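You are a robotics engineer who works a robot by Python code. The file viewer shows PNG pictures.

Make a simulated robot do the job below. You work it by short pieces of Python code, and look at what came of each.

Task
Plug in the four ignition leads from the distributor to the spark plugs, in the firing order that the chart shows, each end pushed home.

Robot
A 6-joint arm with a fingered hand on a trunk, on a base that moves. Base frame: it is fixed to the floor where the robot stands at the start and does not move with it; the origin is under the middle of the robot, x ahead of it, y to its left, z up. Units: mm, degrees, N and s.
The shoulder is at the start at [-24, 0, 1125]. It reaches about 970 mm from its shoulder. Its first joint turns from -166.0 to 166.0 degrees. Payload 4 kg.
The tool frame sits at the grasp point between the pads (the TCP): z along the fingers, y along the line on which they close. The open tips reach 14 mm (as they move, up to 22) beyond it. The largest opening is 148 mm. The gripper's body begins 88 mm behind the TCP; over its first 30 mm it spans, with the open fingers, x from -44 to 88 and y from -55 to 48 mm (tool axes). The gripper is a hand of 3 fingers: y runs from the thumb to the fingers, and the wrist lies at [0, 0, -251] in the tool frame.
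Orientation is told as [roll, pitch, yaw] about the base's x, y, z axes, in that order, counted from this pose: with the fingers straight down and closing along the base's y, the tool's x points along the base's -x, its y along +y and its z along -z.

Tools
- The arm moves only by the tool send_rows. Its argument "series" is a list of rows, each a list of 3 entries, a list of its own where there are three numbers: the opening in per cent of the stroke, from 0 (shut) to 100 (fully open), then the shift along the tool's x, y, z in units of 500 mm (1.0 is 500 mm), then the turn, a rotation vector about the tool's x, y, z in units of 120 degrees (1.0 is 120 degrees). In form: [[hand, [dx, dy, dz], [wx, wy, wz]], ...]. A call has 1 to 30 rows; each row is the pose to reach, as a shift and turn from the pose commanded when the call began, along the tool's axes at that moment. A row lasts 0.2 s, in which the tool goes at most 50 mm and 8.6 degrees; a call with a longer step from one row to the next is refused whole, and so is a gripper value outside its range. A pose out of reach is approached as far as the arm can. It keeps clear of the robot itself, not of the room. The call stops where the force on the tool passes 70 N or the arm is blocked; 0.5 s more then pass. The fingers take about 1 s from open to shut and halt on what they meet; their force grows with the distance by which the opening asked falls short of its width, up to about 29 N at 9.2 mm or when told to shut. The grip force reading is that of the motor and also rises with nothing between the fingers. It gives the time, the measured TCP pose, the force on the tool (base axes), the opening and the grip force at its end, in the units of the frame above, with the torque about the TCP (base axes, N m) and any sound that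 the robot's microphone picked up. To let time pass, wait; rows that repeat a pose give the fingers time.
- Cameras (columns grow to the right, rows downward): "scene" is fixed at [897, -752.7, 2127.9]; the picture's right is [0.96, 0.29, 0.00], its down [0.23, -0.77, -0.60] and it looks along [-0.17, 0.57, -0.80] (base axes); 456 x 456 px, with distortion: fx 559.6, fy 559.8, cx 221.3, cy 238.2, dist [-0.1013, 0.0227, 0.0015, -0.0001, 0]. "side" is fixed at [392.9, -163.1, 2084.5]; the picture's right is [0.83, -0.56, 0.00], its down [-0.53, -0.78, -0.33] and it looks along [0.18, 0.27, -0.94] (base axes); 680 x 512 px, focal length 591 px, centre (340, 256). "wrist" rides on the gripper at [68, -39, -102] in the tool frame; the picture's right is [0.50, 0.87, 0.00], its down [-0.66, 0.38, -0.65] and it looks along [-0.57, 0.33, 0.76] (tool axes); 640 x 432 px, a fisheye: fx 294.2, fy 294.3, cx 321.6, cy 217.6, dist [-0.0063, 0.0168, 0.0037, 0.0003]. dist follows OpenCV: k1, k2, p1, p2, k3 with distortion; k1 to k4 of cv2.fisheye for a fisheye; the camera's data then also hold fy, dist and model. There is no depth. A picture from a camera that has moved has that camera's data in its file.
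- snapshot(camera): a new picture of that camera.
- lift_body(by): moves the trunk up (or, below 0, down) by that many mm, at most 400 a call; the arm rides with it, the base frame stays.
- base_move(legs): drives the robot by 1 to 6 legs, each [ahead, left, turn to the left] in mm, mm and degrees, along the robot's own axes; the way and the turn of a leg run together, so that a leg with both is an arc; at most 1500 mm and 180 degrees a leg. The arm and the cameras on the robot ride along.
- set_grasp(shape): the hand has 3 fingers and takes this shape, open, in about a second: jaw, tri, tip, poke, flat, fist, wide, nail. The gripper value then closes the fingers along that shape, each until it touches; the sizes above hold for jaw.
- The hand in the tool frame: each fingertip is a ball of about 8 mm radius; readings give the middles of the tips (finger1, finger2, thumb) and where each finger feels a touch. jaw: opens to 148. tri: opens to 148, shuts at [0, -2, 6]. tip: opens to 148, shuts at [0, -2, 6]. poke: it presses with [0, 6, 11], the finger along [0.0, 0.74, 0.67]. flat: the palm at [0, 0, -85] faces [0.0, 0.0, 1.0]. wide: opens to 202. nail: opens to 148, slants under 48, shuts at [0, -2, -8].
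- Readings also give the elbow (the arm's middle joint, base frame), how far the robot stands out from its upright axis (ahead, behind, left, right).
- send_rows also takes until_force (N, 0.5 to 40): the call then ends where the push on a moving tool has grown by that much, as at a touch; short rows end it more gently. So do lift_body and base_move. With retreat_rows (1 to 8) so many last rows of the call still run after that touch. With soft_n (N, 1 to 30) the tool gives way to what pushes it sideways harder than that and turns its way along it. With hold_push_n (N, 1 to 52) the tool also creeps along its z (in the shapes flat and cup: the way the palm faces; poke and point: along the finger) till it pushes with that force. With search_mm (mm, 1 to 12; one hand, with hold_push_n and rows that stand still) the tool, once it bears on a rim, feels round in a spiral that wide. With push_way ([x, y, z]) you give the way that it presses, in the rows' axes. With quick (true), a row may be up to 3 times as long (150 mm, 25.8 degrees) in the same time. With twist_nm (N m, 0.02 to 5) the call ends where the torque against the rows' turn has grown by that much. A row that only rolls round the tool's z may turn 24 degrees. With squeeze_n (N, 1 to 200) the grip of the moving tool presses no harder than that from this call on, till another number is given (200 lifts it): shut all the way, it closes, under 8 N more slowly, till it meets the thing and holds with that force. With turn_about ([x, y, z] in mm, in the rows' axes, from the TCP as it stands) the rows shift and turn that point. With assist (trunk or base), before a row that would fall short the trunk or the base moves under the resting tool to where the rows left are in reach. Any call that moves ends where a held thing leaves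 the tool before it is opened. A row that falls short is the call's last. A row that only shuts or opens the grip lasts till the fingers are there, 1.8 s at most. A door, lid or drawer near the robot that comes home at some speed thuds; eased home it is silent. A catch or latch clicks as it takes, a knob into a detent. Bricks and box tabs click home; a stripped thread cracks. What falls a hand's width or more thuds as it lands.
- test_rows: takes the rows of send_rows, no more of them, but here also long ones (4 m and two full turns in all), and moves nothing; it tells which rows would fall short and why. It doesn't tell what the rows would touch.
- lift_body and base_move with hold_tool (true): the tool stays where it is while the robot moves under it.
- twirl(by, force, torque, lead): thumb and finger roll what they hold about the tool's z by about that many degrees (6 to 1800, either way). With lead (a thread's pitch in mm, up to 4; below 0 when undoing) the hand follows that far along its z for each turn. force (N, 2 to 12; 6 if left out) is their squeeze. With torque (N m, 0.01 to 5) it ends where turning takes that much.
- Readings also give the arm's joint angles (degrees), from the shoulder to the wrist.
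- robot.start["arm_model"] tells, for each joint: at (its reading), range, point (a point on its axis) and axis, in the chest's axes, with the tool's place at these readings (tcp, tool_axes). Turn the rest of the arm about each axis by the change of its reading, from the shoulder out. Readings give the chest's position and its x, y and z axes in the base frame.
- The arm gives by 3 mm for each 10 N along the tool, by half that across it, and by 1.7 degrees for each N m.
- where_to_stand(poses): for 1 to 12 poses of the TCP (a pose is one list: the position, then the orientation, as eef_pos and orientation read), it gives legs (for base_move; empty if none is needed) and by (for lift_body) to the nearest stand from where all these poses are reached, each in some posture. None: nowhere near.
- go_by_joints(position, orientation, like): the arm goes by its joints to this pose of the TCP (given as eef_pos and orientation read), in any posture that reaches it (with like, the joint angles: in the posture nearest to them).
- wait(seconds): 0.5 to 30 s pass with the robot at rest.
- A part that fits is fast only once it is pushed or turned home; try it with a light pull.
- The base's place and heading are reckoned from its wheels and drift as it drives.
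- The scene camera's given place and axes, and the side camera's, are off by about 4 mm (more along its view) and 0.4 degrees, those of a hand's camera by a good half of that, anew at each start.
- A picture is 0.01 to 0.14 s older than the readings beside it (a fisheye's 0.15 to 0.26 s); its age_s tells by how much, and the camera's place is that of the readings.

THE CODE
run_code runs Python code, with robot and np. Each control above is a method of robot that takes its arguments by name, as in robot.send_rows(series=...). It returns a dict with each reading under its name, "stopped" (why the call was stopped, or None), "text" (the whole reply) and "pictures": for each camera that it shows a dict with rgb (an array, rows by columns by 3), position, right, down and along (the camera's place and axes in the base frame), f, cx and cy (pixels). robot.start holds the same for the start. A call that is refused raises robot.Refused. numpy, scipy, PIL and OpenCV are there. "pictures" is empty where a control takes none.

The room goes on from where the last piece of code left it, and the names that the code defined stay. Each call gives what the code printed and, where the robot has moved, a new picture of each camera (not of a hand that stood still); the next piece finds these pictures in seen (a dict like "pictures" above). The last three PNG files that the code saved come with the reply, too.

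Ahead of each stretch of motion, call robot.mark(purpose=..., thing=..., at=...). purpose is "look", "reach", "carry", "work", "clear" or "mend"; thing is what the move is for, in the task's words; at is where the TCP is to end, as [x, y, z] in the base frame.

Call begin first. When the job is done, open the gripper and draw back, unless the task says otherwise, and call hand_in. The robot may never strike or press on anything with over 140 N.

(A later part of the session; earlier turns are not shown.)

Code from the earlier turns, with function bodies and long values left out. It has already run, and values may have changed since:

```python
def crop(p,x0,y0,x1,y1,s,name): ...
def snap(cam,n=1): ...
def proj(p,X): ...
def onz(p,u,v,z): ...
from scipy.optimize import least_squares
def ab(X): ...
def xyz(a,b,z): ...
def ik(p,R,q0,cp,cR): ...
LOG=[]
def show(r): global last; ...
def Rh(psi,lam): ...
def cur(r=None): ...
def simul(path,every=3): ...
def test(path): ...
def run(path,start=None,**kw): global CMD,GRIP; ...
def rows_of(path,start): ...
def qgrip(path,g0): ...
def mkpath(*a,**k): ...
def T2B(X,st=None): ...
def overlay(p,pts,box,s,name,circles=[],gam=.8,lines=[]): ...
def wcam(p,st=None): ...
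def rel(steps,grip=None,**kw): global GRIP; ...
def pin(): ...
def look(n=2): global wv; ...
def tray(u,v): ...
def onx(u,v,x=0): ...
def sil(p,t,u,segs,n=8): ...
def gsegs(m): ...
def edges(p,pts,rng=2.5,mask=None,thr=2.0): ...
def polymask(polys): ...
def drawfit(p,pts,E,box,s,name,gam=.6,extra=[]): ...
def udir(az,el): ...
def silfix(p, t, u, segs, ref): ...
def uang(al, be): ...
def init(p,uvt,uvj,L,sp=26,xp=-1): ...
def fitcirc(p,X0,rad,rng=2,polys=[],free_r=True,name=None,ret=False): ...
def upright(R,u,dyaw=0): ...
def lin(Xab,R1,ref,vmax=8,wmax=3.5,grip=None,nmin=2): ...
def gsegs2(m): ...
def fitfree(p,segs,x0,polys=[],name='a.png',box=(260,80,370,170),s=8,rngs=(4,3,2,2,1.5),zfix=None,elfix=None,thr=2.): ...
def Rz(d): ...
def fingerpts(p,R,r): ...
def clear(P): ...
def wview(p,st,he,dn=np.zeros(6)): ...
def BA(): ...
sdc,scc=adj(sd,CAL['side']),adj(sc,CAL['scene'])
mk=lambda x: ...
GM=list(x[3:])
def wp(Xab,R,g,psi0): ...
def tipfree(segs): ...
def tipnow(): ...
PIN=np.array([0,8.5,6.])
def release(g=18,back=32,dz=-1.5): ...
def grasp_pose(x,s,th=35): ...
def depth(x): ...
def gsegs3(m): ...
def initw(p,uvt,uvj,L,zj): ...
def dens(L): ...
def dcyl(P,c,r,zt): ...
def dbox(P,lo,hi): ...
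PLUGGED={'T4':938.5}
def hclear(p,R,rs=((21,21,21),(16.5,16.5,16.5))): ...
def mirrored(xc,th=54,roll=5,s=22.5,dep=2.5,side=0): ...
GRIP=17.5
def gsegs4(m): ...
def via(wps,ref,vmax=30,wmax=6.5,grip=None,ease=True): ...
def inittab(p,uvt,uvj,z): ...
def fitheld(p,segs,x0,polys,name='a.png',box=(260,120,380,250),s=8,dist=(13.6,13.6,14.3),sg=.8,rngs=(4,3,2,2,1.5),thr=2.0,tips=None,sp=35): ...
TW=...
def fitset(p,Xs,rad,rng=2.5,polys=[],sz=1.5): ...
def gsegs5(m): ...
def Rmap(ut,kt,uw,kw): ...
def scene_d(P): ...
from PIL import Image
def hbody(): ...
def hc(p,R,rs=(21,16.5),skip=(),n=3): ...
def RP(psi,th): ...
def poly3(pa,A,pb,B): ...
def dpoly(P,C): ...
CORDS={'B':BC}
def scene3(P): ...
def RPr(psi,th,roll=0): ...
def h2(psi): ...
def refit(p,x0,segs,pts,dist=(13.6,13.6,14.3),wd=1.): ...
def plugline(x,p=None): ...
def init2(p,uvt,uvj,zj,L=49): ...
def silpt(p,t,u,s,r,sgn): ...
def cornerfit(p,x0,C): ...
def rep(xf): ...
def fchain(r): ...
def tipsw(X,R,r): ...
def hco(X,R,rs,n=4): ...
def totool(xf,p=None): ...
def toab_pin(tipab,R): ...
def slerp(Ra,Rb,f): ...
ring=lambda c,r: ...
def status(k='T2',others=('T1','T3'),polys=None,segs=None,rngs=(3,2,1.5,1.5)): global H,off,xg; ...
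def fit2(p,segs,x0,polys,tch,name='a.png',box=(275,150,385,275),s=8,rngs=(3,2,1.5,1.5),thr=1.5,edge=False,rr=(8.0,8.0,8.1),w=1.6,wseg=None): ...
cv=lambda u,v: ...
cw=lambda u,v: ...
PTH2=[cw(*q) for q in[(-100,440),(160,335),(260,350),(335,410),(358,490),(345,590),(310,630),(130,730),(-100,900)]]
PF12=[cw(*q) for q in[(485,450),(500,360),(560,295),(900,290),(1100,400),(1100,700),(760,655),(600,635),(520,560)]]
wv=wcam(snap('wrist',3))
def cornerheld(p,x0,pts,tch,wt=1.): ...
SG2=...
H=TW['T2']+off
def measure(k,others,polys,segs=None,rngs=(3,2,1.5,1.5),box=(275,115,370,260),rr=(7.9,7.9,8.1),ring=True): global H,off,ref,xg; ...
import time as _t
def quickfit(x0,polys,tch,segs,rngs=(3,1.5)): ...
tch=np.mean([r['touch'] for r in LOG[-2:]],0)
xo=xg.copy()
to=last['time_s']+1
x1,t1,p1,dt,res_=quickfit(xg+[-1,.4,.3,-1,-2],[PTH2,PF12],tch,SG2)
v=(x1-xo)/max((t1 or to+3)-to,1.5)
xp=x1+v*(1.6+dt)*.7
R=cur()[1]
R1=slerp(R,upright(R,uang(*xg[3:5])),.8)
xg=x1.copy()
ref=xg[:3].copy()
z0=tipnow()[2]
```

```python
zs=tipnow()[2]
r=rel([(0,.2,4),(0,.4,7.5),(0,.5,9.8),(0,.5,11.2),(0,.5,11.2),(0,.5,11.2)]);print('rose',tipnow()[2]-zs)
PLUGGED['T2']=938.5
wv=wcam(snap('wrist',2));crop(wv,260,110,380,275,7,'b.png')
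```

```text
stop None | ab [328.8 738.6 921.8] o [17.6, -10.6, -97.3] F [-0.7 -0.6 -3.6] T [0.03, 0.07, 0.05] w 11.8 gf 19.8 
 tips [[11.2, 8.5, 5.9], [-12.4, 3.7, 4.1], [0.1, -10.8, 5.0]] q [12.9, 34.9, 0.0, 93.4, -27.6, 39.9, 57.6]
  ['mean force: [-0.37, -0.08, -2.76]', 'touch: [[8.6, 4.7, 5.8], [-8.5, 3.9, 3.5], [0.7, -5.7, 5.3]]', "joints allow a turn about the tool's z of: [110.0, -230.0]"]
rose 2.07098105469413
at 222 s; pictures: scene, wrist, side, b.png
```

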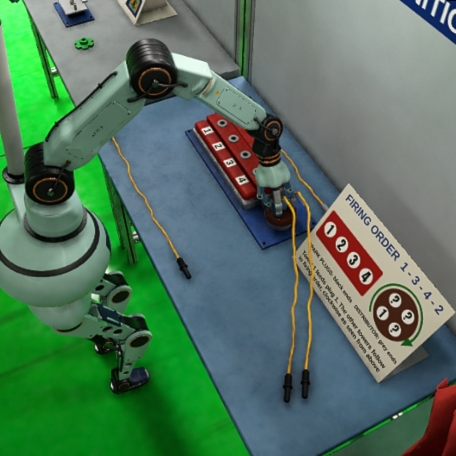

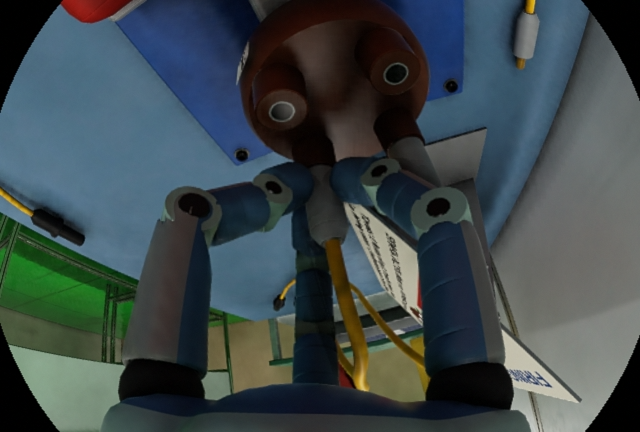

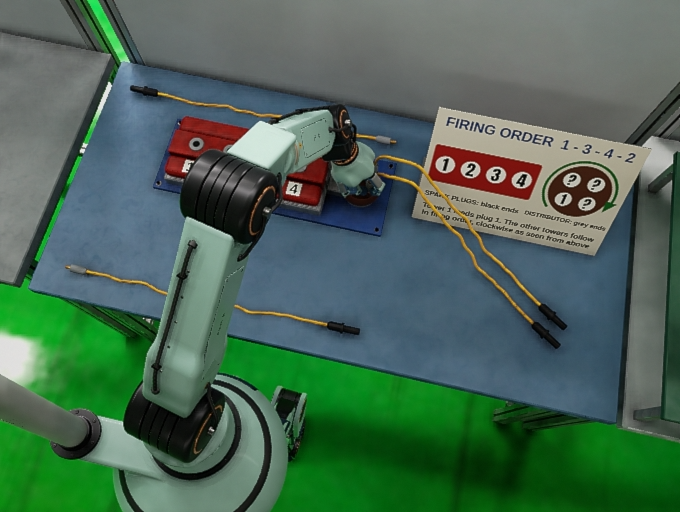

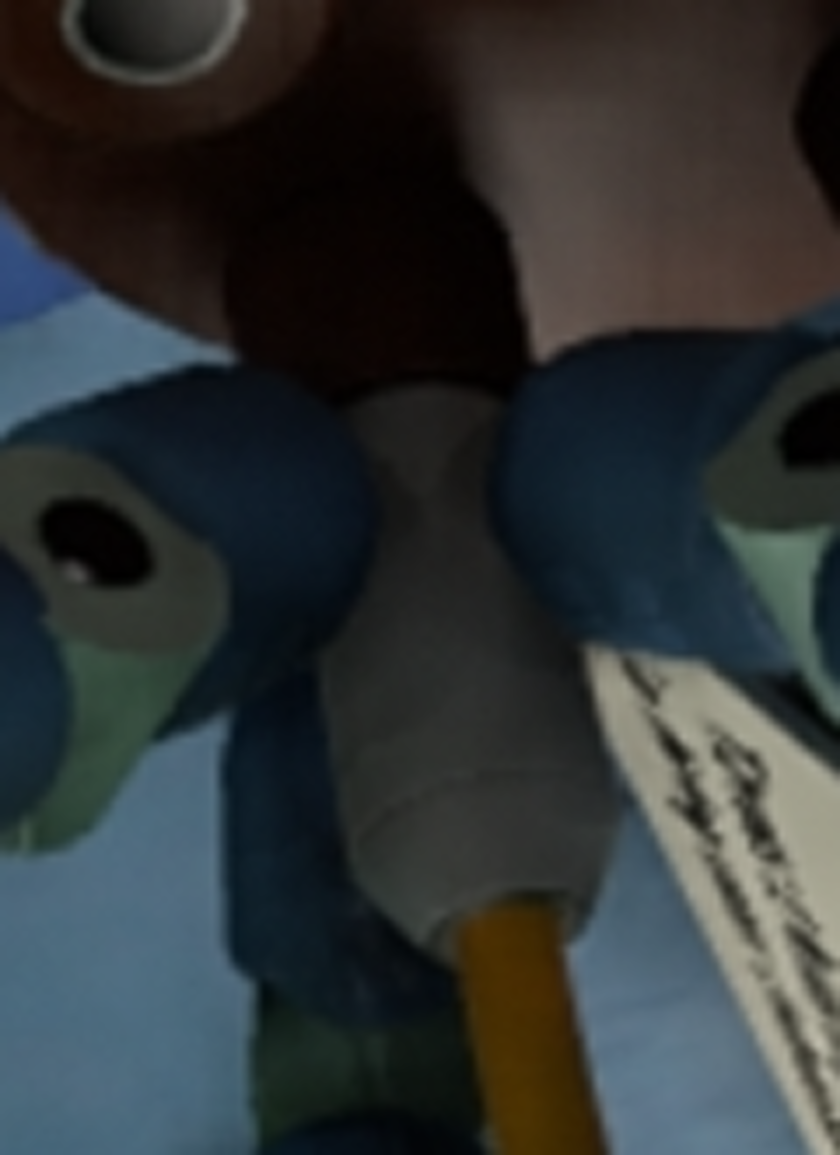

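```python
CORDS['C']=np.array([[334,740,938],[340,740,965],[360,735,992],[385,728,1002],[424,712,995],[468,690,960],[520,655,905],[580,615,850],[630,585,825]],float)
ps=snap('side',3);sd=dict(sdc);sd['rgb']=ps['rgb'];crop(ps,350,120,420,160,12,'a.png')
pp,R=cur();print(pin(),ab(R[:,0]),ab(R[:,2]))
RD=RP(370,42);XD=np.array([329,911,864.])
wps=[((329,739,944),R,17),((312,733,975),slerp(R,Rh(222,-8),1),17),((272,775,1000),Rh(265,5),19),((270,850,975),Rh(320,25),21),((305,900,910),Rh(360,44),21),(XD,RD,21)]
g0=GRIP;GRIP=17;path=via(wps,PIN,vmax=34,wmax=7.8);GRIP=g0
print([hc(p,Ri,(8+.74*g,),n=1,skip=('cordC',) if i<4 else ())[0][:2] for i,(g,p,Ri) in enumerate(path)])
simul(path,every=3);test(path)
print(hc(xyz(331,912,829)-RD@PIN,RD,(23.5,16),skip=('table',)))
simul(path+[(21,xyz(331,912,826)-RD@PIN,RD)],every=100)
```

```text
[336.8 744.5 918.7] [-0.6  0.8 -0.2] [ 0.3  0.1 -0.9]
[('bootT2', 0.4), ('bootT2', 14.0), ('bootT2', 28.5), ('bootT2', 35.8), ('cordC', 20.4), ('cordC', 27.6), ('cordC', 37.1), ('cordC', 45.6), ('cordB', 48.1), ('cordB', 49.6), ('cordB', 52.0), ('cordB', 54.7), ('cordB', 59.3), ('cordB', 59.4), ('cordB', 57.0), ('wall', 53.0), ('wall', 41.2), ('wall', 34.4), ('wall', 32.2), ('wall', 32.8), ('wall', 35.8), ('wall', 39.9), ('wall', 44.0), ('wall', 41.7), ('wall', 40.9), ('plate', 34.5)]
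0 [325. 736. 934.] [ 13.  33.   0.  94. -27.  41.  57.] 0.0
3 [301. 727. 984.] [17. 27.  0. 93. -2. 47. 28.] 0.0
6 [ 279.  745. 1001.] [16. 31.  0. 83.  1. 59.  7.] 0.0
9 [ 271.  772. 1007.] [ 14.  38.   0.  68.  -0.  73. -12.] 0.0
12 [ 273.  801. 1002.] [ 11.  49.   0.  49.  -7.  86. -28.] 0.0
15 [274. 833. 990.] [  7.  66.   0.  18. -16. 102. -48.] 0.0
16 [274. 843. 986.] [  6.  69.   0.  12. -19. 104. -55.] 5.1
17 [274. 853. 981.] [  5.  70.   0.  12. -23. 102. -61.] 7.4
18 [277. 862. 974.] [  4.  71.   0.  12. -27.  99. -66.] 7.1
19 [282. 872. 965.] [  3.  73.   0.  12. -32.  97. -70.] 5.6
20 [288. 881. 954.] [  2.  74.   0.  12. -35.  94. -75.] 3.0
21 [296. 889. 941.] [  1.  73.   0.  18. -39.  88. -77.] 0.0
24 [325. 909. 884.] [  2.  68.   0.  42. -53.  65. -74.] 0.0
25 [330. 911. 874.] [  2.  68.   0.  44. -55.  63. -73.] 0.0
rows 26 max joint step 14.5
would fall short: row 17, 18, 19, 20, 21, 22 (row 17: the arm is stretched; short by 10.0 mm and 6.0 degrees; another posture of the arm reaches the last pose; with assist the robot looks for a place from which the rows are in reach)
fingertips at the last pose, as now bent (base frame): [[884.0, 373.0, 865.0], [900.0, 391.0, 868.0], [900.0, 376.0, 880.0]]
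[('plate', 7.5, [43, 25, -33]), ('cover', 31.1, [33, 19, -112]), ('T3', 33.2, [68, -39, -104])]
0 [325. 736. 934.] [ 13.  33.   0.  94. -27.  41.  57.] 0.0
16 [274. 843. 986.] [  6.  69.   0.  12. -19. 104. -55.] 5.1
17 [274. 853. 981.] [  5.  70.   0.  12. -23. 102. -61.] 7.4
18 [277. 862. 974.] [  4.  71.   0.  12. -27.  99. -66.] 7.1
19 [282. 872. 965.] [  3.  73.   0.  12. -32.  97. -70.] 5.6
20 [288. 881. 954.] [  2.  74.   0.  12. -35.  94. -75.] 3.0
26 [332. 912. 836.] [  2.  73.   0.  40. -55.  62. -73.] 0.0
rows 27 max joint step 14.5
at 222 s; pictures: scene, wrist, side, a.png
```

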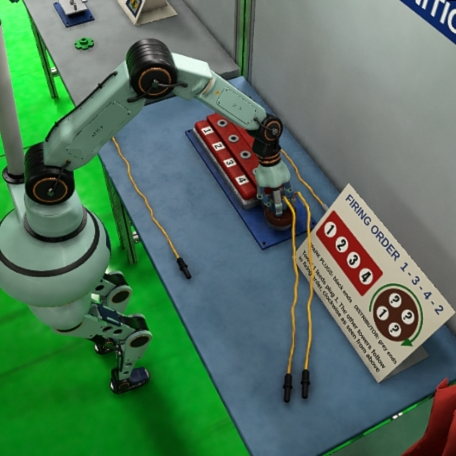

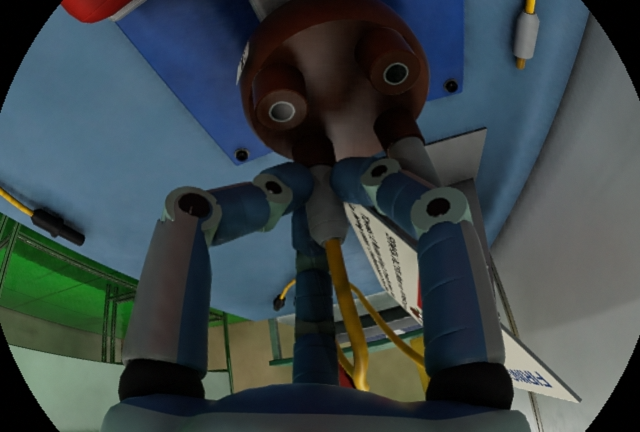

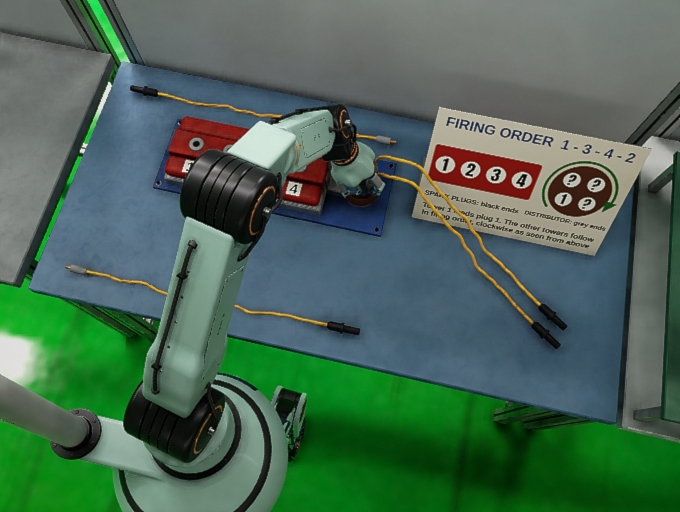

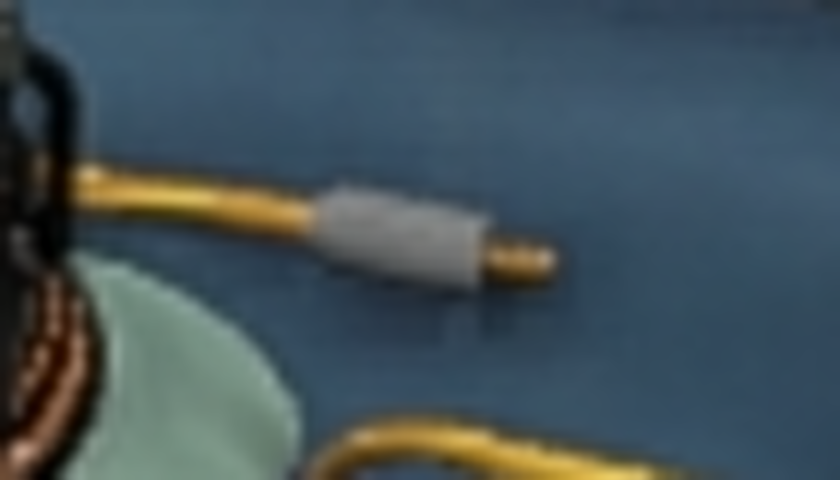

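```python
RD=RP(365,42)
wps=[((329,739,944),R,17),((310,733,975),Rh(224,-10),17),((275,760,990),Rh(285,-5),19),((272,812,965),Rh(345,22),21),((305,885,900),Rh(367,44),21),(XD,RD,21)]
g0=GRIP;GRIP=17;path=via(wps,PIN,vmax=34,wmax=7.8);GRIP=g0
print([hc(p,Ri,(8+.74*g,),n=1,skip=('cordC',) if i<4 else ())[0][:2] for i,(g,p,Ri) in enumerate(path)])
simul(path,every=4);test(path)
def ikq(X,R,ref=PIN,q0=None):
    q,e=ik(xyz(*X)-R@ref,R,np.array(q0 if q0 is not None else last['joint angles']),np.array(last['chest position']),np.array(last['chest axes']).T);return q.round(),round(e,1)
q0=[2,70,0,40,-55,62,-73]
print('grasp',ikq((331,912,826),RD,q0=q0))
for psi in(-20,-32,-45):
    Rs=RP(psi,42);X=np.r_[TW['T3'][:2]+10*h2(psi),906.5];print(psi,ikq(X,Rs,q0=q0),hc(xyz(*X)-Rs@PIN,Rs,(16,),n=4))
for psi in(-55,-70,-85):
  for al in(15,25,35):
    Rs=Rh(psi,-al);X=np.r_[TW['T3'][:2]-4*h2(psi),902.6+33-13];print(psi,al,ikq(X,Rs,q0=[10,40,0,80,-20,50,-30]),[c[:2] for c in hc(xyz(*X)-Rs@PIN,Rs,(14.5,),n=4)])
```

```text
[('bootT2', 0.5), ('bootT2', 15.3), ('bootT2', 30.3), ('bootT2', 34.4), ('cordC', 18.4), ('cordC', 21.5), ('cordC', 25.7), ('cordC', 30.8), ('cordC', 36.6), ('cordC', 40.1), ('cordB', 44.6), ('cordB', 46.0), ('cordC', 45.4), ('cordC', 42.8), ('cordC', 41.1), ('cordC', 40.8), ('cordC', 41.9), ('cordB', 39.6), ('cordB', 36.3), ('cordB', 36.1), ('cordB', 39.5), ('T3', 40.8), ('T3', 36.6), ('T3', 39.1), ('cover', 40.2), ('plate', 40.8), ('table', 34.8)]
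0 [326. 736. 934.] [ 13.  33.   0.  94. -27.  41.  57.] 0.0
4 [294. 727. 986.] [17. 25.  0. 96. -1. 43. 18.] 0.0
8 [280. 740. 994.] [ 17.  27.   0.  92.   4.  48. -15.] 0.0
12 [278. 758. 995.] [ 15.  32.   0.  82.   1.  57. -40.] 0.0
16 [278. 782. 987.] [ 10.  39.   0.  71. -12.  66. -56.] 0.0
20 [278. 819. 969.] [  5.  46.   0.  62. -27.  69. -71.] 0.0
24 [314. 894. 899.] [  1.  64.   0.  48. -51.  65. -73.] 0.0
26 [330. 911. 874.] [  2.  73.   0.  33. -52.  70. -76.] 0.0
rows 27 max joint step 13.0
every row is in reach
fingertips at the last pose, as now bent (base frame): [[883.0, 374.0, 865.0], [900.0, 390.0, 868.0], [899.0, 375.0, 880.0]]
grasp (array([  2.,  79.,   0.,  26., -51.,  70., -76.]), np.float64(0.0))
-20 (array([  0.,  56.,   0.,  62., -45.,  80., -51.]), np.float64(0.0)) [('T3', 0.2, [-16, 9, 4]), ('bootT4', 4.1, [0, -18, 4]), ('T1', 7.8, [26, 15, -8]), ('cordB', 10.0, [0, -30, -8])]
-32 (array([  2.,  63.,   0.,  47., -39.,  91., -49.]), np.float64(0.0)) [('T3', 0.2, [16, 9, 4]), ('T1', 8.2, [16, 9, 4]), ('bootT4', 8.7, [0, -18, 4]), ('T4', 11.5, [-16, 9, 4])]
-45 (array([  4.,  76.,   0.,  20., -35., 109., -50.]), np.float64(0.0)) [('T3', 0.2, [16, 9, 4]), ('T4', 9.2, [-16, 9, 4]), ('T1', 9.3, [16, 9, 4]), ('bootT4', 10.2, [-16, 9, 4])]
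-55 15 (array([ 22.,  37.,   0.,  87.,  23.,  43., -71.]), np.float64(0.0)) [('bootT2', -1.7), ('cordC', -0.4), ('T3', 9.5), ('bootT4', 14.7)]
-55 25 (array([ 25.,  36.,   0.,  93.,  42.,  38., -91.]), np.float64(0.0)) [('bootT2', -7.2), ('cordC', -1.9), ('T3', 5.4), ('bootT4', 11.2)]
-55 35 (array([  28.,   37.,    0.,   97.,   62.,   39., -112.]), np.float64(0.0)) [('cordC', -9.3), ('bootT2', -7.3), ('T3', 1.3), ('cordB', 6.1)]
-70 15 (array([ 20.,  35.,   0.,  90.,  20.,  37., -54.]), np.float64(0.0)) [('bootT4', 8.5), ('bootT2', 9.4), ('T3', 9.5), ('T1', 13.0)]
-70 25 (array([ 23.,  33.,   0.,  98.,  43.,  29., -77.]), np.float64(0.0)) [('T3', 5.4), ('bootT4', 6.2), ('cordB', 7.0), ('bootT2', 8.4)]
-70 35 (array([  26.,   33.,    0.,  104.,   74.,   28., -109.]), np.float64(0.0)) [('cordB', 0.9), ('T3', 1.3), ('T1', 2.8), ('bootT4', 3.5)]
-85 15 (array([ 19.,  34.,   0.,  92.,  15.,  33., -34.]), np.float64(0.0)) [('bootT4', 3.5), ('cordB', 4.4), ('T3', 9.5), ('T1', 11.5)]
-85 25 (array([ 20.,  32.,   0., 102.,  38.,  21., -58.]), np.float64(0.0)) [('cordB', 1.4), ('bootT4', 2.5), ('T3', 5.4), ('T1', 7.5)]
-85 35 (array([  22.,   31.,    0.,  109.,   89.,   17., -109.]), np.float64(0.0)) [('T1', 0.8), ('T3', 1.3), ('bootT4', 1.9), ('cordB', 2.0)]
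at 222 s; pictures: scene, wrist, side
```

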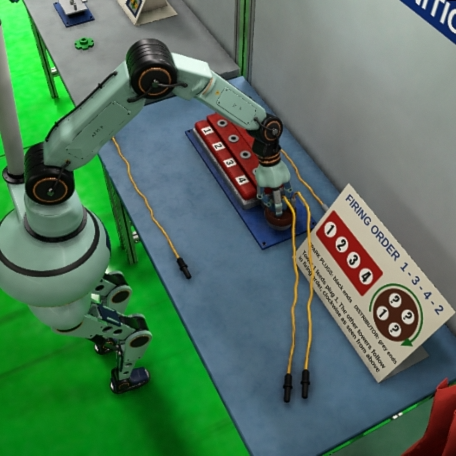

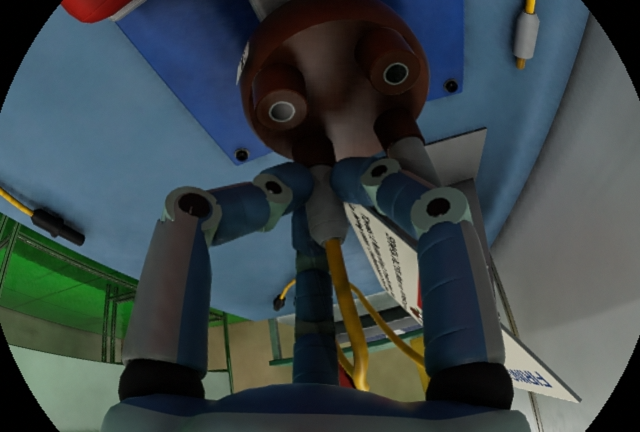

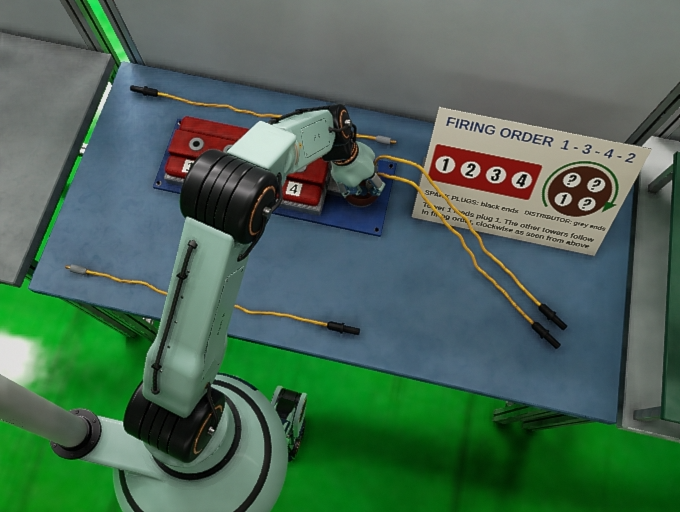

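```python
wps[0]=((334,742,944),R,17)
robot.mark(purpose='clear',thing='grey end of the second lead',at=[float(v) for v in xyz(*wps[1][0])])
rel([(0,0,-1.3)],grip=17)
path=via(wps,PIN,vmax=34,wmax=7.8)
robot.mark(purpose='reach',thing='grey end of the far lead',at=[float(v) for v in path[-1][1]])
run(path);look(3);print(pin())
Image.fromarray(wv['rgb']).resize((1280,864),Image.LANCZOS).save('c.png')
print(proj(wv,xyz(366,912,827.5)),proj(wv,xyz(317,912,827.5)))
```

```text
stop None | ab [328.9 738.7 921.7] o [17.7, -10.6, -97.5] F [1.  0.4 0.3] T [0.05, 0.02, -0.03] w 17.1 gf 0.1 
 tips [[15.2, 9.6, 5.1], [-15.1, 5.8, 6.4], [0.8, -13.8, 4.9]] q [12.8, 34.9, 0.0, 93.4, -27.7, 39.9, 57.8]
  ["joints allow a turn about the tool's z of: [110.0, -230.0]"]
stop None | ab [329.5 912.9 873.2] o [-47.5, 0.0, 48.2] F [ 0.1 -0.1 -0.4] T [0.01, 0.0, -0.02] w 31.3 gf 0.1 
 tips [[20.0, 11.3, 5.4], [-19.9, 11.1, 5.7], [-0.3, -23.8, 5.3]] q [2.0, 73.9, 0.0, 31.5, -50.9, 70.1, -76.5]
  ["joints allow a turn about the tool's z of: [240.0, -90.0]"]
stop None | ab [329.2 913.  873.4] o [-47.6, 0.0, 48.3] F [-0.5 -0.7  0.7] T [-0.01, -0.02, -0.01] w 31.3 gf 0.2 
 tips [[20.0, 11.3, 5.4], [-19.9, 11.1, 5.7], [-0.3, -23.8, 5.3]] q [2.0, 73.8, 0.0, 31.8, -51.0, 69.9, -76.3]
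  ['mean force: [0.31, 0.28, 0.01]']
[327.9 912.9 863.1]
[334. 146.] [383.3 210.3]
at 230 s; pictures: scene, wrist, side, c.png
```

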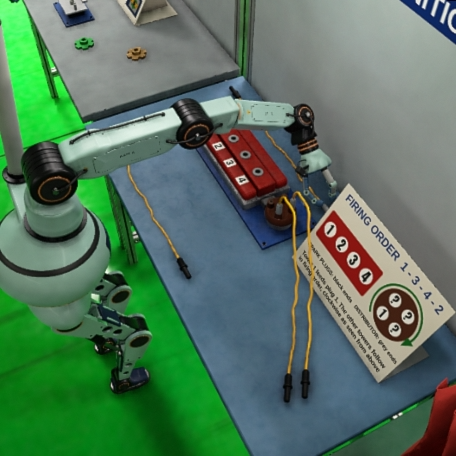

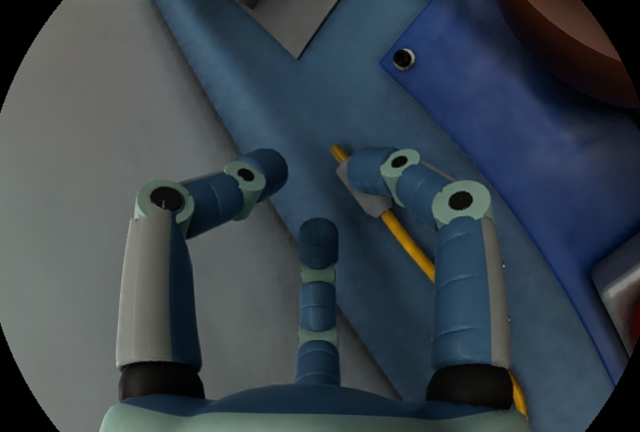

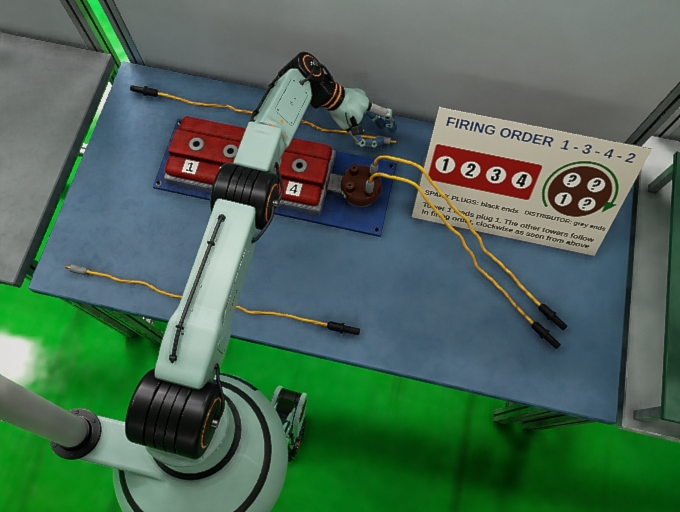

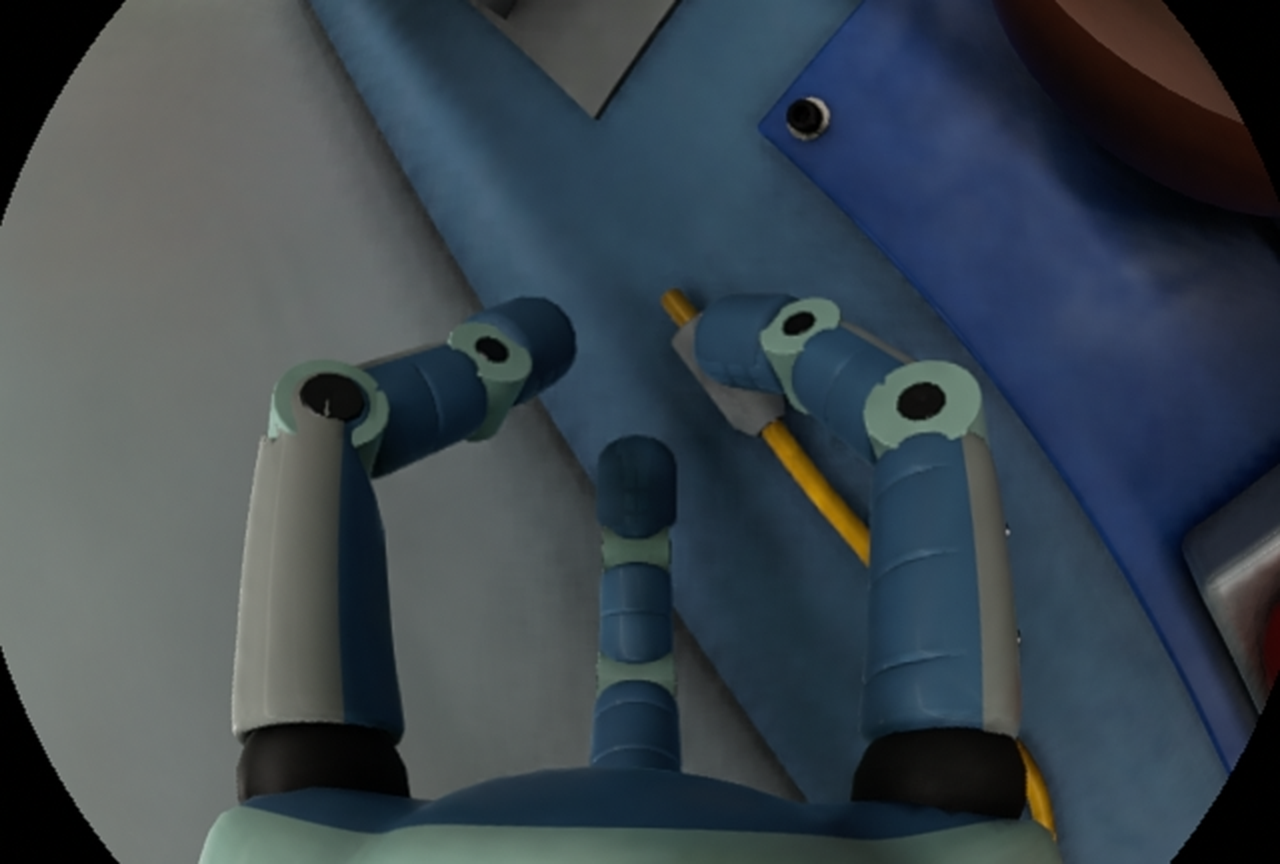

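```python
PF1o=[(346,175),(349,156),(365,146),(420,146),(450,190),(450,230),(400,210),(385,198),(362,194),(350,186)]
SFf=gsegs5(GM)+[('rim',49,5.0,'near')]
for z in(827.5,830):
    x0=inittab(wv,(334.5,146.5),(384,212),z)
    xd=fitfree(wv,SFf,x0,[PF1o],box=(315,130,410,230),s=8,rngs=(3,2,1.5),zfix=z,elfix=0)
x_=fitfree(wv,SFf,xd,[PF1o],box=(315,130,410,230),s=8,rngs=(2,1.5),elfix=0)
for z in(827,829,831):print(z,ab(onz(wv,379.5,63.5,z)).round(1))
```

```text
len 49.5
tip [364.5 912.6 827.5] az,el [0.5 0. ] res 0.11 74
len 48.7
tip [364.5 912.6 827.5] az,el [0.5 0. ] res 0.13 75
tip [364.6 912.6 827.3] az,el [0.5 0. ] res 0.12 74
827 [377.7 857.2 827. ]
829 [376.4 856.9 829. ]
831 [375.1 856.6 831. ]
at 230 s; pictures: a.png
```

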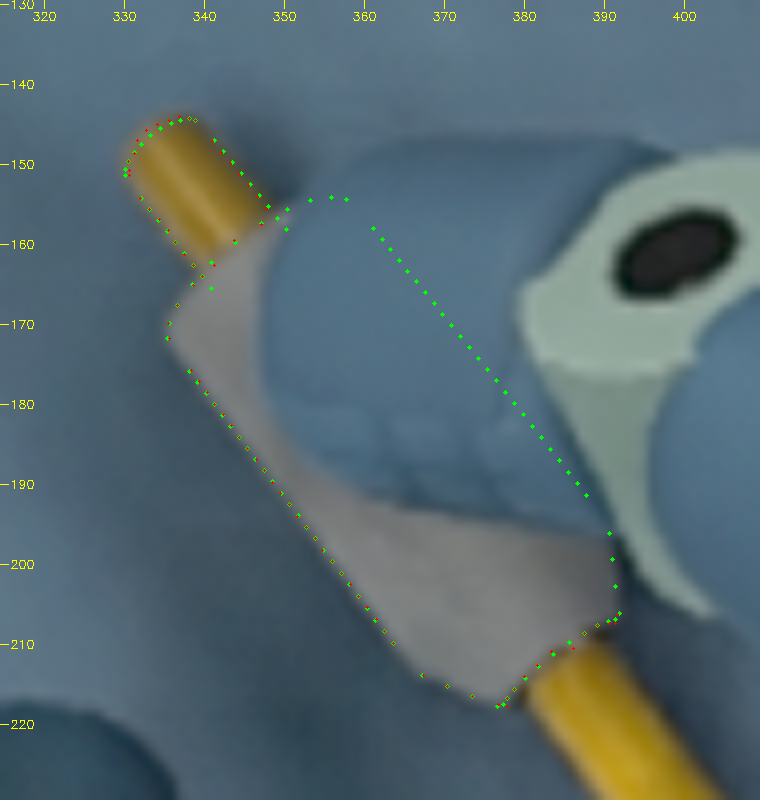

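```python
Pg=xd[:2]-35*h2(xd[3]);RD=RP(364,42)
robot.mark(purpose='reach',thing='grey end of the far lead',at=[float(v) for v in xyz(*Pg,829)-RD@PIN])
run(via([(np.r_[Pg,846],RD),(np.r_[Pg,835],RD)],PIN,vmax=11,ease=False))
rel([(0,0,-2.5),(0,0,-5),(0,0,-7.5)],until_force=2.5);print(pin())
r=rel([(0,0,-1.6),(0,0,-2.4),(0,0,-2.4),(0,0,-2.4)],grip=[14.5,7,7,7],squeeze_n=8)
tc=r.get('touch') or [None]*3;print(pin())
if tc[0] is not None and tc[1] is not None and r['gripper_force']>3:
    RS=RP(-32,42);S=TW['T3'][:2]+9*h2(-32)+[-1,1.5]
    path=via([((322,906,866),RD),((288,862,918),RP(-8,42)),((271,818,927),RP(-26,42)),((279,793,926),RS),(np.r_[S,921],RS)],PIN,vmax=26)
    cl=[hc(p,Ri,(15,),n=1)[0][:2] for g,p,Ri in path[1:]];print(cl)
    robot.mark(purpose='carry',thing='grey end of the far lead to the tower for plug 3',at=[float(v) for v in xyz(*S,910)-RS@PIN])
    r=run(path)
    if not r.get('stopped'):
        rel([(0,0,-3.5),(0,0,-7),(0,0,-10),(0,0,-13)],until_force=2.5);print(pin())
look(3)
Image.fromarray(wv['rgb']).resize((1280,864),Image.LANCZOS).save('c.png')
```

```text
stop None | ab [330.4 911.4 845.3] o [-48.3, -0.2, 47.2] F [-0.8 -0.6 -0.3] T [0.0, 0.03, 0.01] w 31.3 gf 0.1 
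 tips [[20.0, 11.3, 5.4], [-19.9, 11.1, 5.7], [-0.3, -23.8, 5.3]] q [2.0, 79.5, 0.0, 24.9, -51.1, 71.5, -76.4]
  ["joints allow a turn about the tool's z of: [250.0, -90.0]"]
stop stopped in row 3: the force on the tool changed by as much as was asked; the commanded pose now lies on the row's line, as far along as the tool got | ab [331.  912.2 841.1] o [-48.3, -0.3, 47.2] F [-0.5  0.8  1.3] T [0.0, 0.0, 0.0] w 31.3 gf 0.0 
 tips [[20.1, 10.7, 6.1], [-19.9, 11.1, 5.7], [-0.3, -23.8, 5.3]] q [2.0, 80.4, 0.0, 23.6, -51.1, 71.7, -76.6]
  ['touch: [[19.1, 16.8, 13.7], -, -]', "joints allow a turn about the tool's z of: [250.0, -90.0]", "stopped in row 3: the force on the tool changed by as much as was asked; the commanded pose now lies on the row's line, as far along as the tool got"]
[329.8 912.2 830.8]
stop None | ab [331.5 910.5 839.6] o [-48.3, -0.3, 47.2] F [1.2 0.8 0. ] T [-0.03, 0.0, -0.01] w 16.7 gf 8.0 
 tips [[14.8, 6.9, 5.7], [-12.6, 4.5, 4.7], [-0.1, -10.1, 3.4]] q [2.0, 80.3, 0.0, 24.2, -51.2, 71.4, -76.3]
  ['mean force: [-0.37, 0.29, 0.04]', 'touch: [[9.4, 7.1, 5.9], [-7.1, 6.2, 5.3], [0.6, -4.6, 6.1]]', "joints allow a turn about the tool's z of: [250.0, -90.0]"]
[330.3 910.5 829.3]
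[('table', 34.1), ('cover', 42.6), ('cover', 37.1), ('cover', 37.1), ('ridge', 38.1), ('ridge', 36.2), ('T3', 30.9), ('T3', 25.0), ('T3', 17.8), ('T3', 13.2), ('bootT4', 9.7)]
stop None | ab [295.7 781.5 931.8] o [-47.9, 0.1, 10.6] F [ 0.2 -0.9  0.2] T [-0.02, 0.0, -0.02] w 16.3 gf 8.0 
 tips [[15.6, 6.3, 4.7], [-11.7, 6.4, 5.5], [-0.1, -10.1, 3.4]] q [1.6, 63.1, 0.0, 44.7, -39.1, 93.7, -50.6]
  ['touch: [[8.7, 6.9, 4.7], [-6.4, 5.7, 5.2], [1.0, -4.9, 8.3]]', "joints allow a turn about the tool's z of: [220.0, -120.0]"]
stop stopped in row 4: the force on the tool changed by as much as was asked; the commanded pose now lies on the row's line, as far along as the tool got | ab [296.2 781.5 922.6] o [-47.9, 0.1, 10.7] F [-0.7 -0.2  0.1] T [0.01, 0.02, 0.0] w 16.5 gf 8.1 
 tips [[15.0, 6.6, 4.8], [-11.9, 4.8, 4.9], [-0.1, -10.1, 3.4]] q [1.5, 63.8, 0.0, 45.0, -39.0, 93.0, -49.9]
  ['touch: [[9.1, 7.4, 5.7], [-6.5, 6.2, 4.6], [1.0, -4.8, 7.7]]', "joints allow a turn about the tool's z of: [220.0, -120.0]", "stopped in row 4: the force on the tool changed by as much as was asked; the commanded pose now lies on the row's line, as far along as the tool got"]
[295.1 782.1 912.3]
stop None | ab [296.3 781.5 922.7] o [-47.9, 0.1, 10.6] F [ 1.   1.2 -0.1] T [-0.01, 0.02, -0.02] w 16.5 gf 8.3 
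 tips [[15.0, 6.6, 4.8], [-11.9, 5.7, 5.4], [-0.1, -10.1, 3.4]] q [1.5, 63.8, 0.0, 45.0, -39.0, 93.0, -50.0]
  ['mean force: [-0.11, 0.17, 0.95]', 'touch: [[8.9, 6.5, 5.3], [-7.2, 6.3, 5.1], [1.4, -4.3, 7.7]]']
at 239 s; pictures: scene, wrist, side, c.png
```

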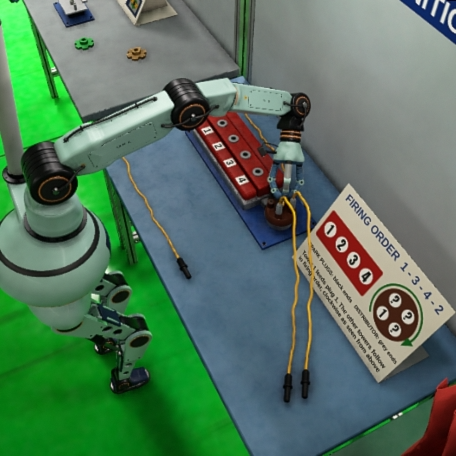

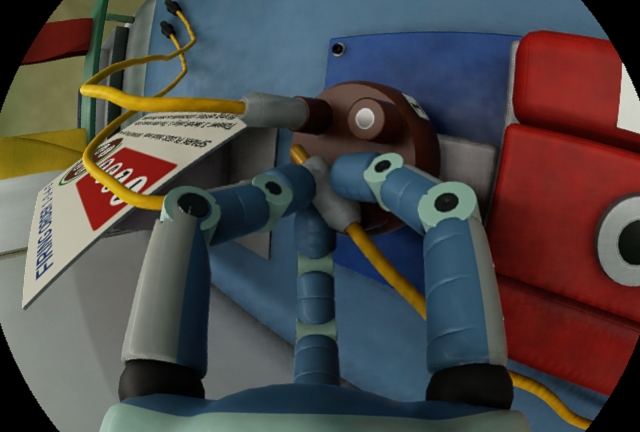

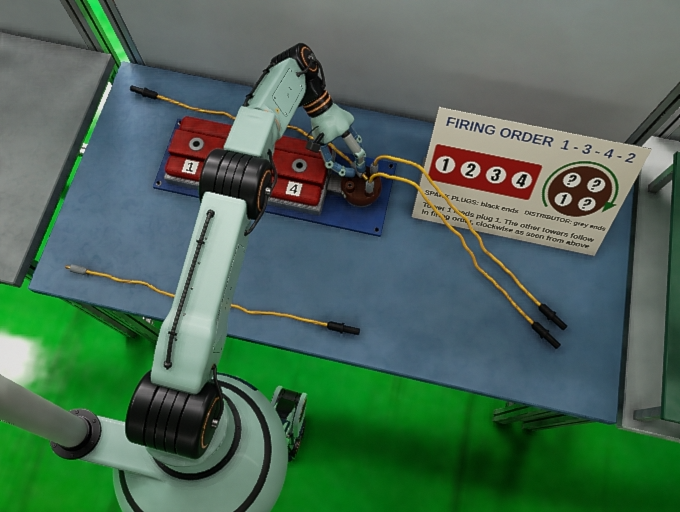

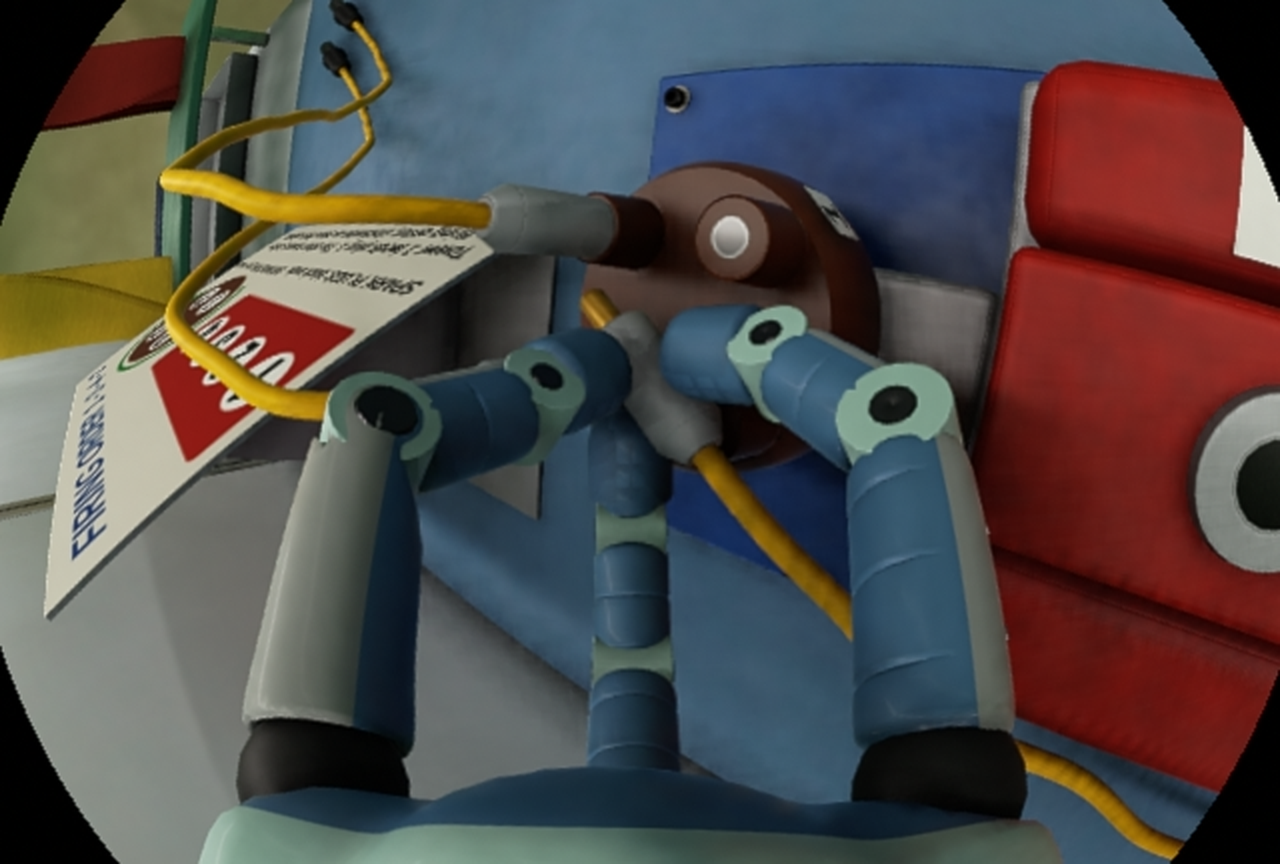

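```python
PF1=[(329,172),(334,158),(350,151),(380,150),(440,175),(440,230),(385,214),(370,203),(345,203),(333,190)]
PTH=[(240,180),(275,170),(296,162),(310,168),(318,185),(315,200),(305,210),(260,232)]
tch=np.mean([r['touch'] for r in LOG[-3:]],0)
SG3=[('side',1,3.5,10,3.5),('side',13,8.5,43.1,8.5),('side',43.1,8.5,49,5),('rim',13,8.5,'near'),('rim',49,5.,'near'),('rim',0,3.5,'near')]
x0=cornerheld(wv,np.array([0,-15,33,42,0.]),[(0,3.5,1,(301,144.5)),(0,3.5,-1,(290,152)),(43.1,8.5,1,(359,203)),(43.1,8.5,-1,(329,226)),(49,5,1,(361,220)),(49,5,-1,(343,232))],tch)
xg=fit2(wv,SG3,x0,[PTH,PF1],tch,rngs=(2.5,2,1.5),box=(275,130,380,245),thr=1.0,rr=(7.9,7.9,8.1),w=1.);depth(xg);plugline(xg)
for z in(0,1.5,3):print(z,[np.round(v,1) for v in fitcirc(wv,TW['T1']+[-1,1.5,z],10,3)],[np.round(v,2) for v in fitcirc(wv,TW['T1']+[-1,1.5,z],3.7,3)],ab(onz(wv,338,49,830+z)).round(1))
```

```text
init [  4.5 -14.9  32.   42.4   4.5] 1.1
tool tip [  4.2 -14.7  32.2] al,be [42.1  4.2] touch r,s [7.5 8.8 8.9] [34.1 34.8 24.9] res 0.2 54
table tip [322.5 759.8 912.1] tilt a,b deg [ 45.9 -34.3]
f1 s 33.7 above axis 2.5 side 13.3
f2 s 34.6 above axis 2.8 side -13.6
th s 24.7 above axis 15.9 side -2.5
heading -36.7 pitch -0.0
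13 [312.1 767.6 912.1]
20 [306.5 771.8 912.1]
25 [302.5 774.8 912.1]
30 [298.5 777.8 912.1]
36 [293.7 781.3 912.1]
43 [288.1 785.5 912.1]
[[287.5 769.3 914.6]
 [302.9 791.4 914.8]
 [304.2 776.6 927.9]]
0 [array([289.5, 741.4, 902.6]), np.float64(9.6)] [array([290.1, 741.1, 902.6]), np.float64(5.03)] [368.  680.3 830. ]
1.5 [array([288.6, 741.5, 904.1]), np.float64(9.5)] [array([289.2, 741.1, 904.1]), np.float64(4.97)] [366.8 680.8 831.5]
3 [array([287.7, 741.6, 905.6]), np.float64(9.4)] [array([288.2, 741.2, 905.6]), np.float64(4.9)] [365.6 681.3 833. ]
at 239 s; pictures: a.png
```

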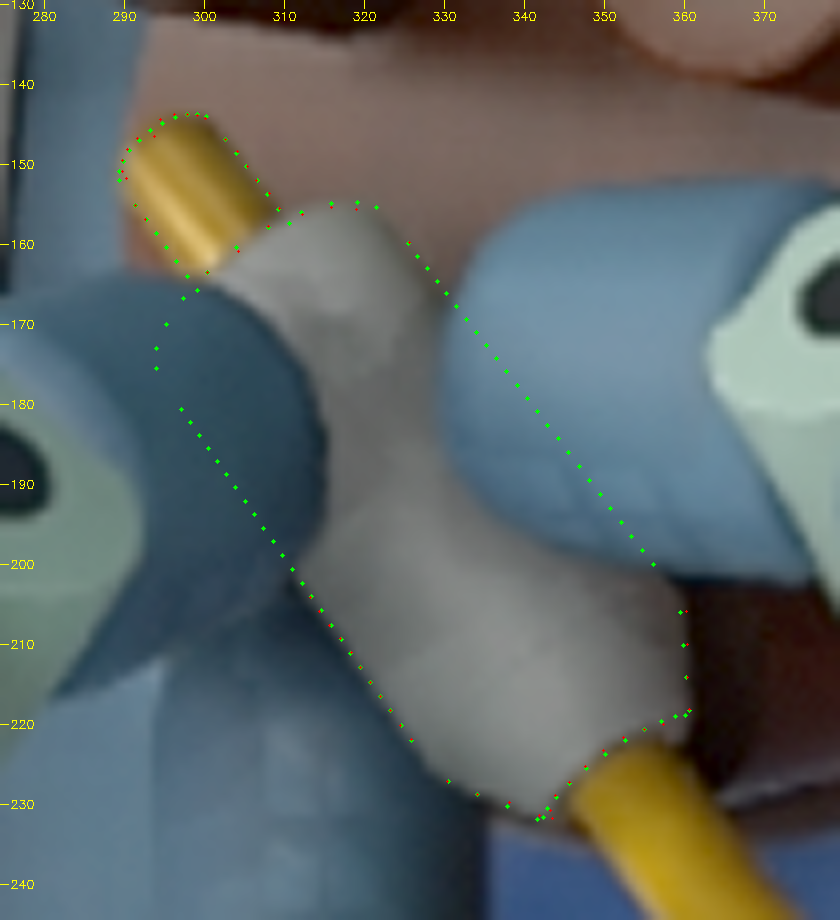

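```python
d=3*h2(-37);z0=pin()[2]
robot.mark(purpose='work',thing='grey end of the far lead, seating it in the fingers',at=[float(v) for v in cur()[0]+xyz(*d,-7)])
rel([(*(d*.7),.3),(*d,-1.5),(*d,-4),(*d,-6.5),(*d,-9),(*d,-11)],until_force=18);look(3);print(pin()[2]-z0)
tch=np.mean([r['touch'] for r in LOG[-2:]],0)
crop(wv,270,120,390,260,7,'b.png')
xg=fit2(wv,SG3,xg+[0,0,-2,-8,0],[PTH,PF1],tch,rngs=(7,5,3,2,1.5),box=(275,130,380,255),thr=1.0,rr=(7.9,7.9,8.1),w=1.);depth(xg);plugline(xg)
```

```text
stop None | ab [300.1 778.5 915.1] o [-48.1, 0.2, 10.5] F [ 0.3 -4.1 11.4] T [-0.04, 0.07, -0.04] w 17.1 gf 8.1 
 tips [[15.1, 3.1, 4.0], [-12.5, 1.7, 2.2], [0.4, -11.7, 4.2]] q [1.9, 64.3, 0.0, 45.3, -39.2, 92.3, -49.6]
  ['touch: [[10.1, 3.1, 4.2], [-6.5, 1.0, 3.1], [0.0, -7.0, 5.9]]', "joints allow a turn about the tool's z of: [220.0, -120.0]"]
stop None | ab [299.8 778.6 915. ] o [-48.1, 0.2, 10.6] F [ 0.8 -3.8 12.6] T [0.02, 0.01, -0.01] w 15.9 gf 7.8 
 tips [[15.1, 3.1, 4.0], [-12.4, 2.3, 4.0], [0.4, -11.7, 4.2]] q [1.9, 64.4, 0.0, 45.2, -39.2, 92.4, -49.6]
  ['mean force: [-2.12, -2.96, 12.6]', 'touch: [[10.7, 3.3, 4.1], [-6.3, -0.2, 3.9], [0.4, -7.1, 6.2]]']
-7.704241890155686
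tool tip [  4.6 -16.2  30.6] al,be [35.8  5.3] touch r,s [8.9 8.3 7.2] [32.1 32.6 25.6] res 0.39 42
table tip [325.7 756.7 906.7] tilt a,b deg [ 45. -35.]
f1 s 31.8 above axis -0.1 side 13.6
f2 s 33.8 above axis 0.5 side -13.9
th s 24.3 above axis 11.8 side -1.9
heading -37.9 pitch -6.0
13 [315.5 764.7 908. ]
20 [310.  768.9 908.8]
25 [306.1 772.  909.3]
30 [302.2 775.  909.8]
36 [297.5 778.7 910.5]
43 [292.  783.  911.2]
[[292.5 765.4 910.1]
 [307.7 788.3 910.6]
 [308.9 772.4 920.9]]
at 241 s; pictures: scene, wrist, side, b.png, a.png
```

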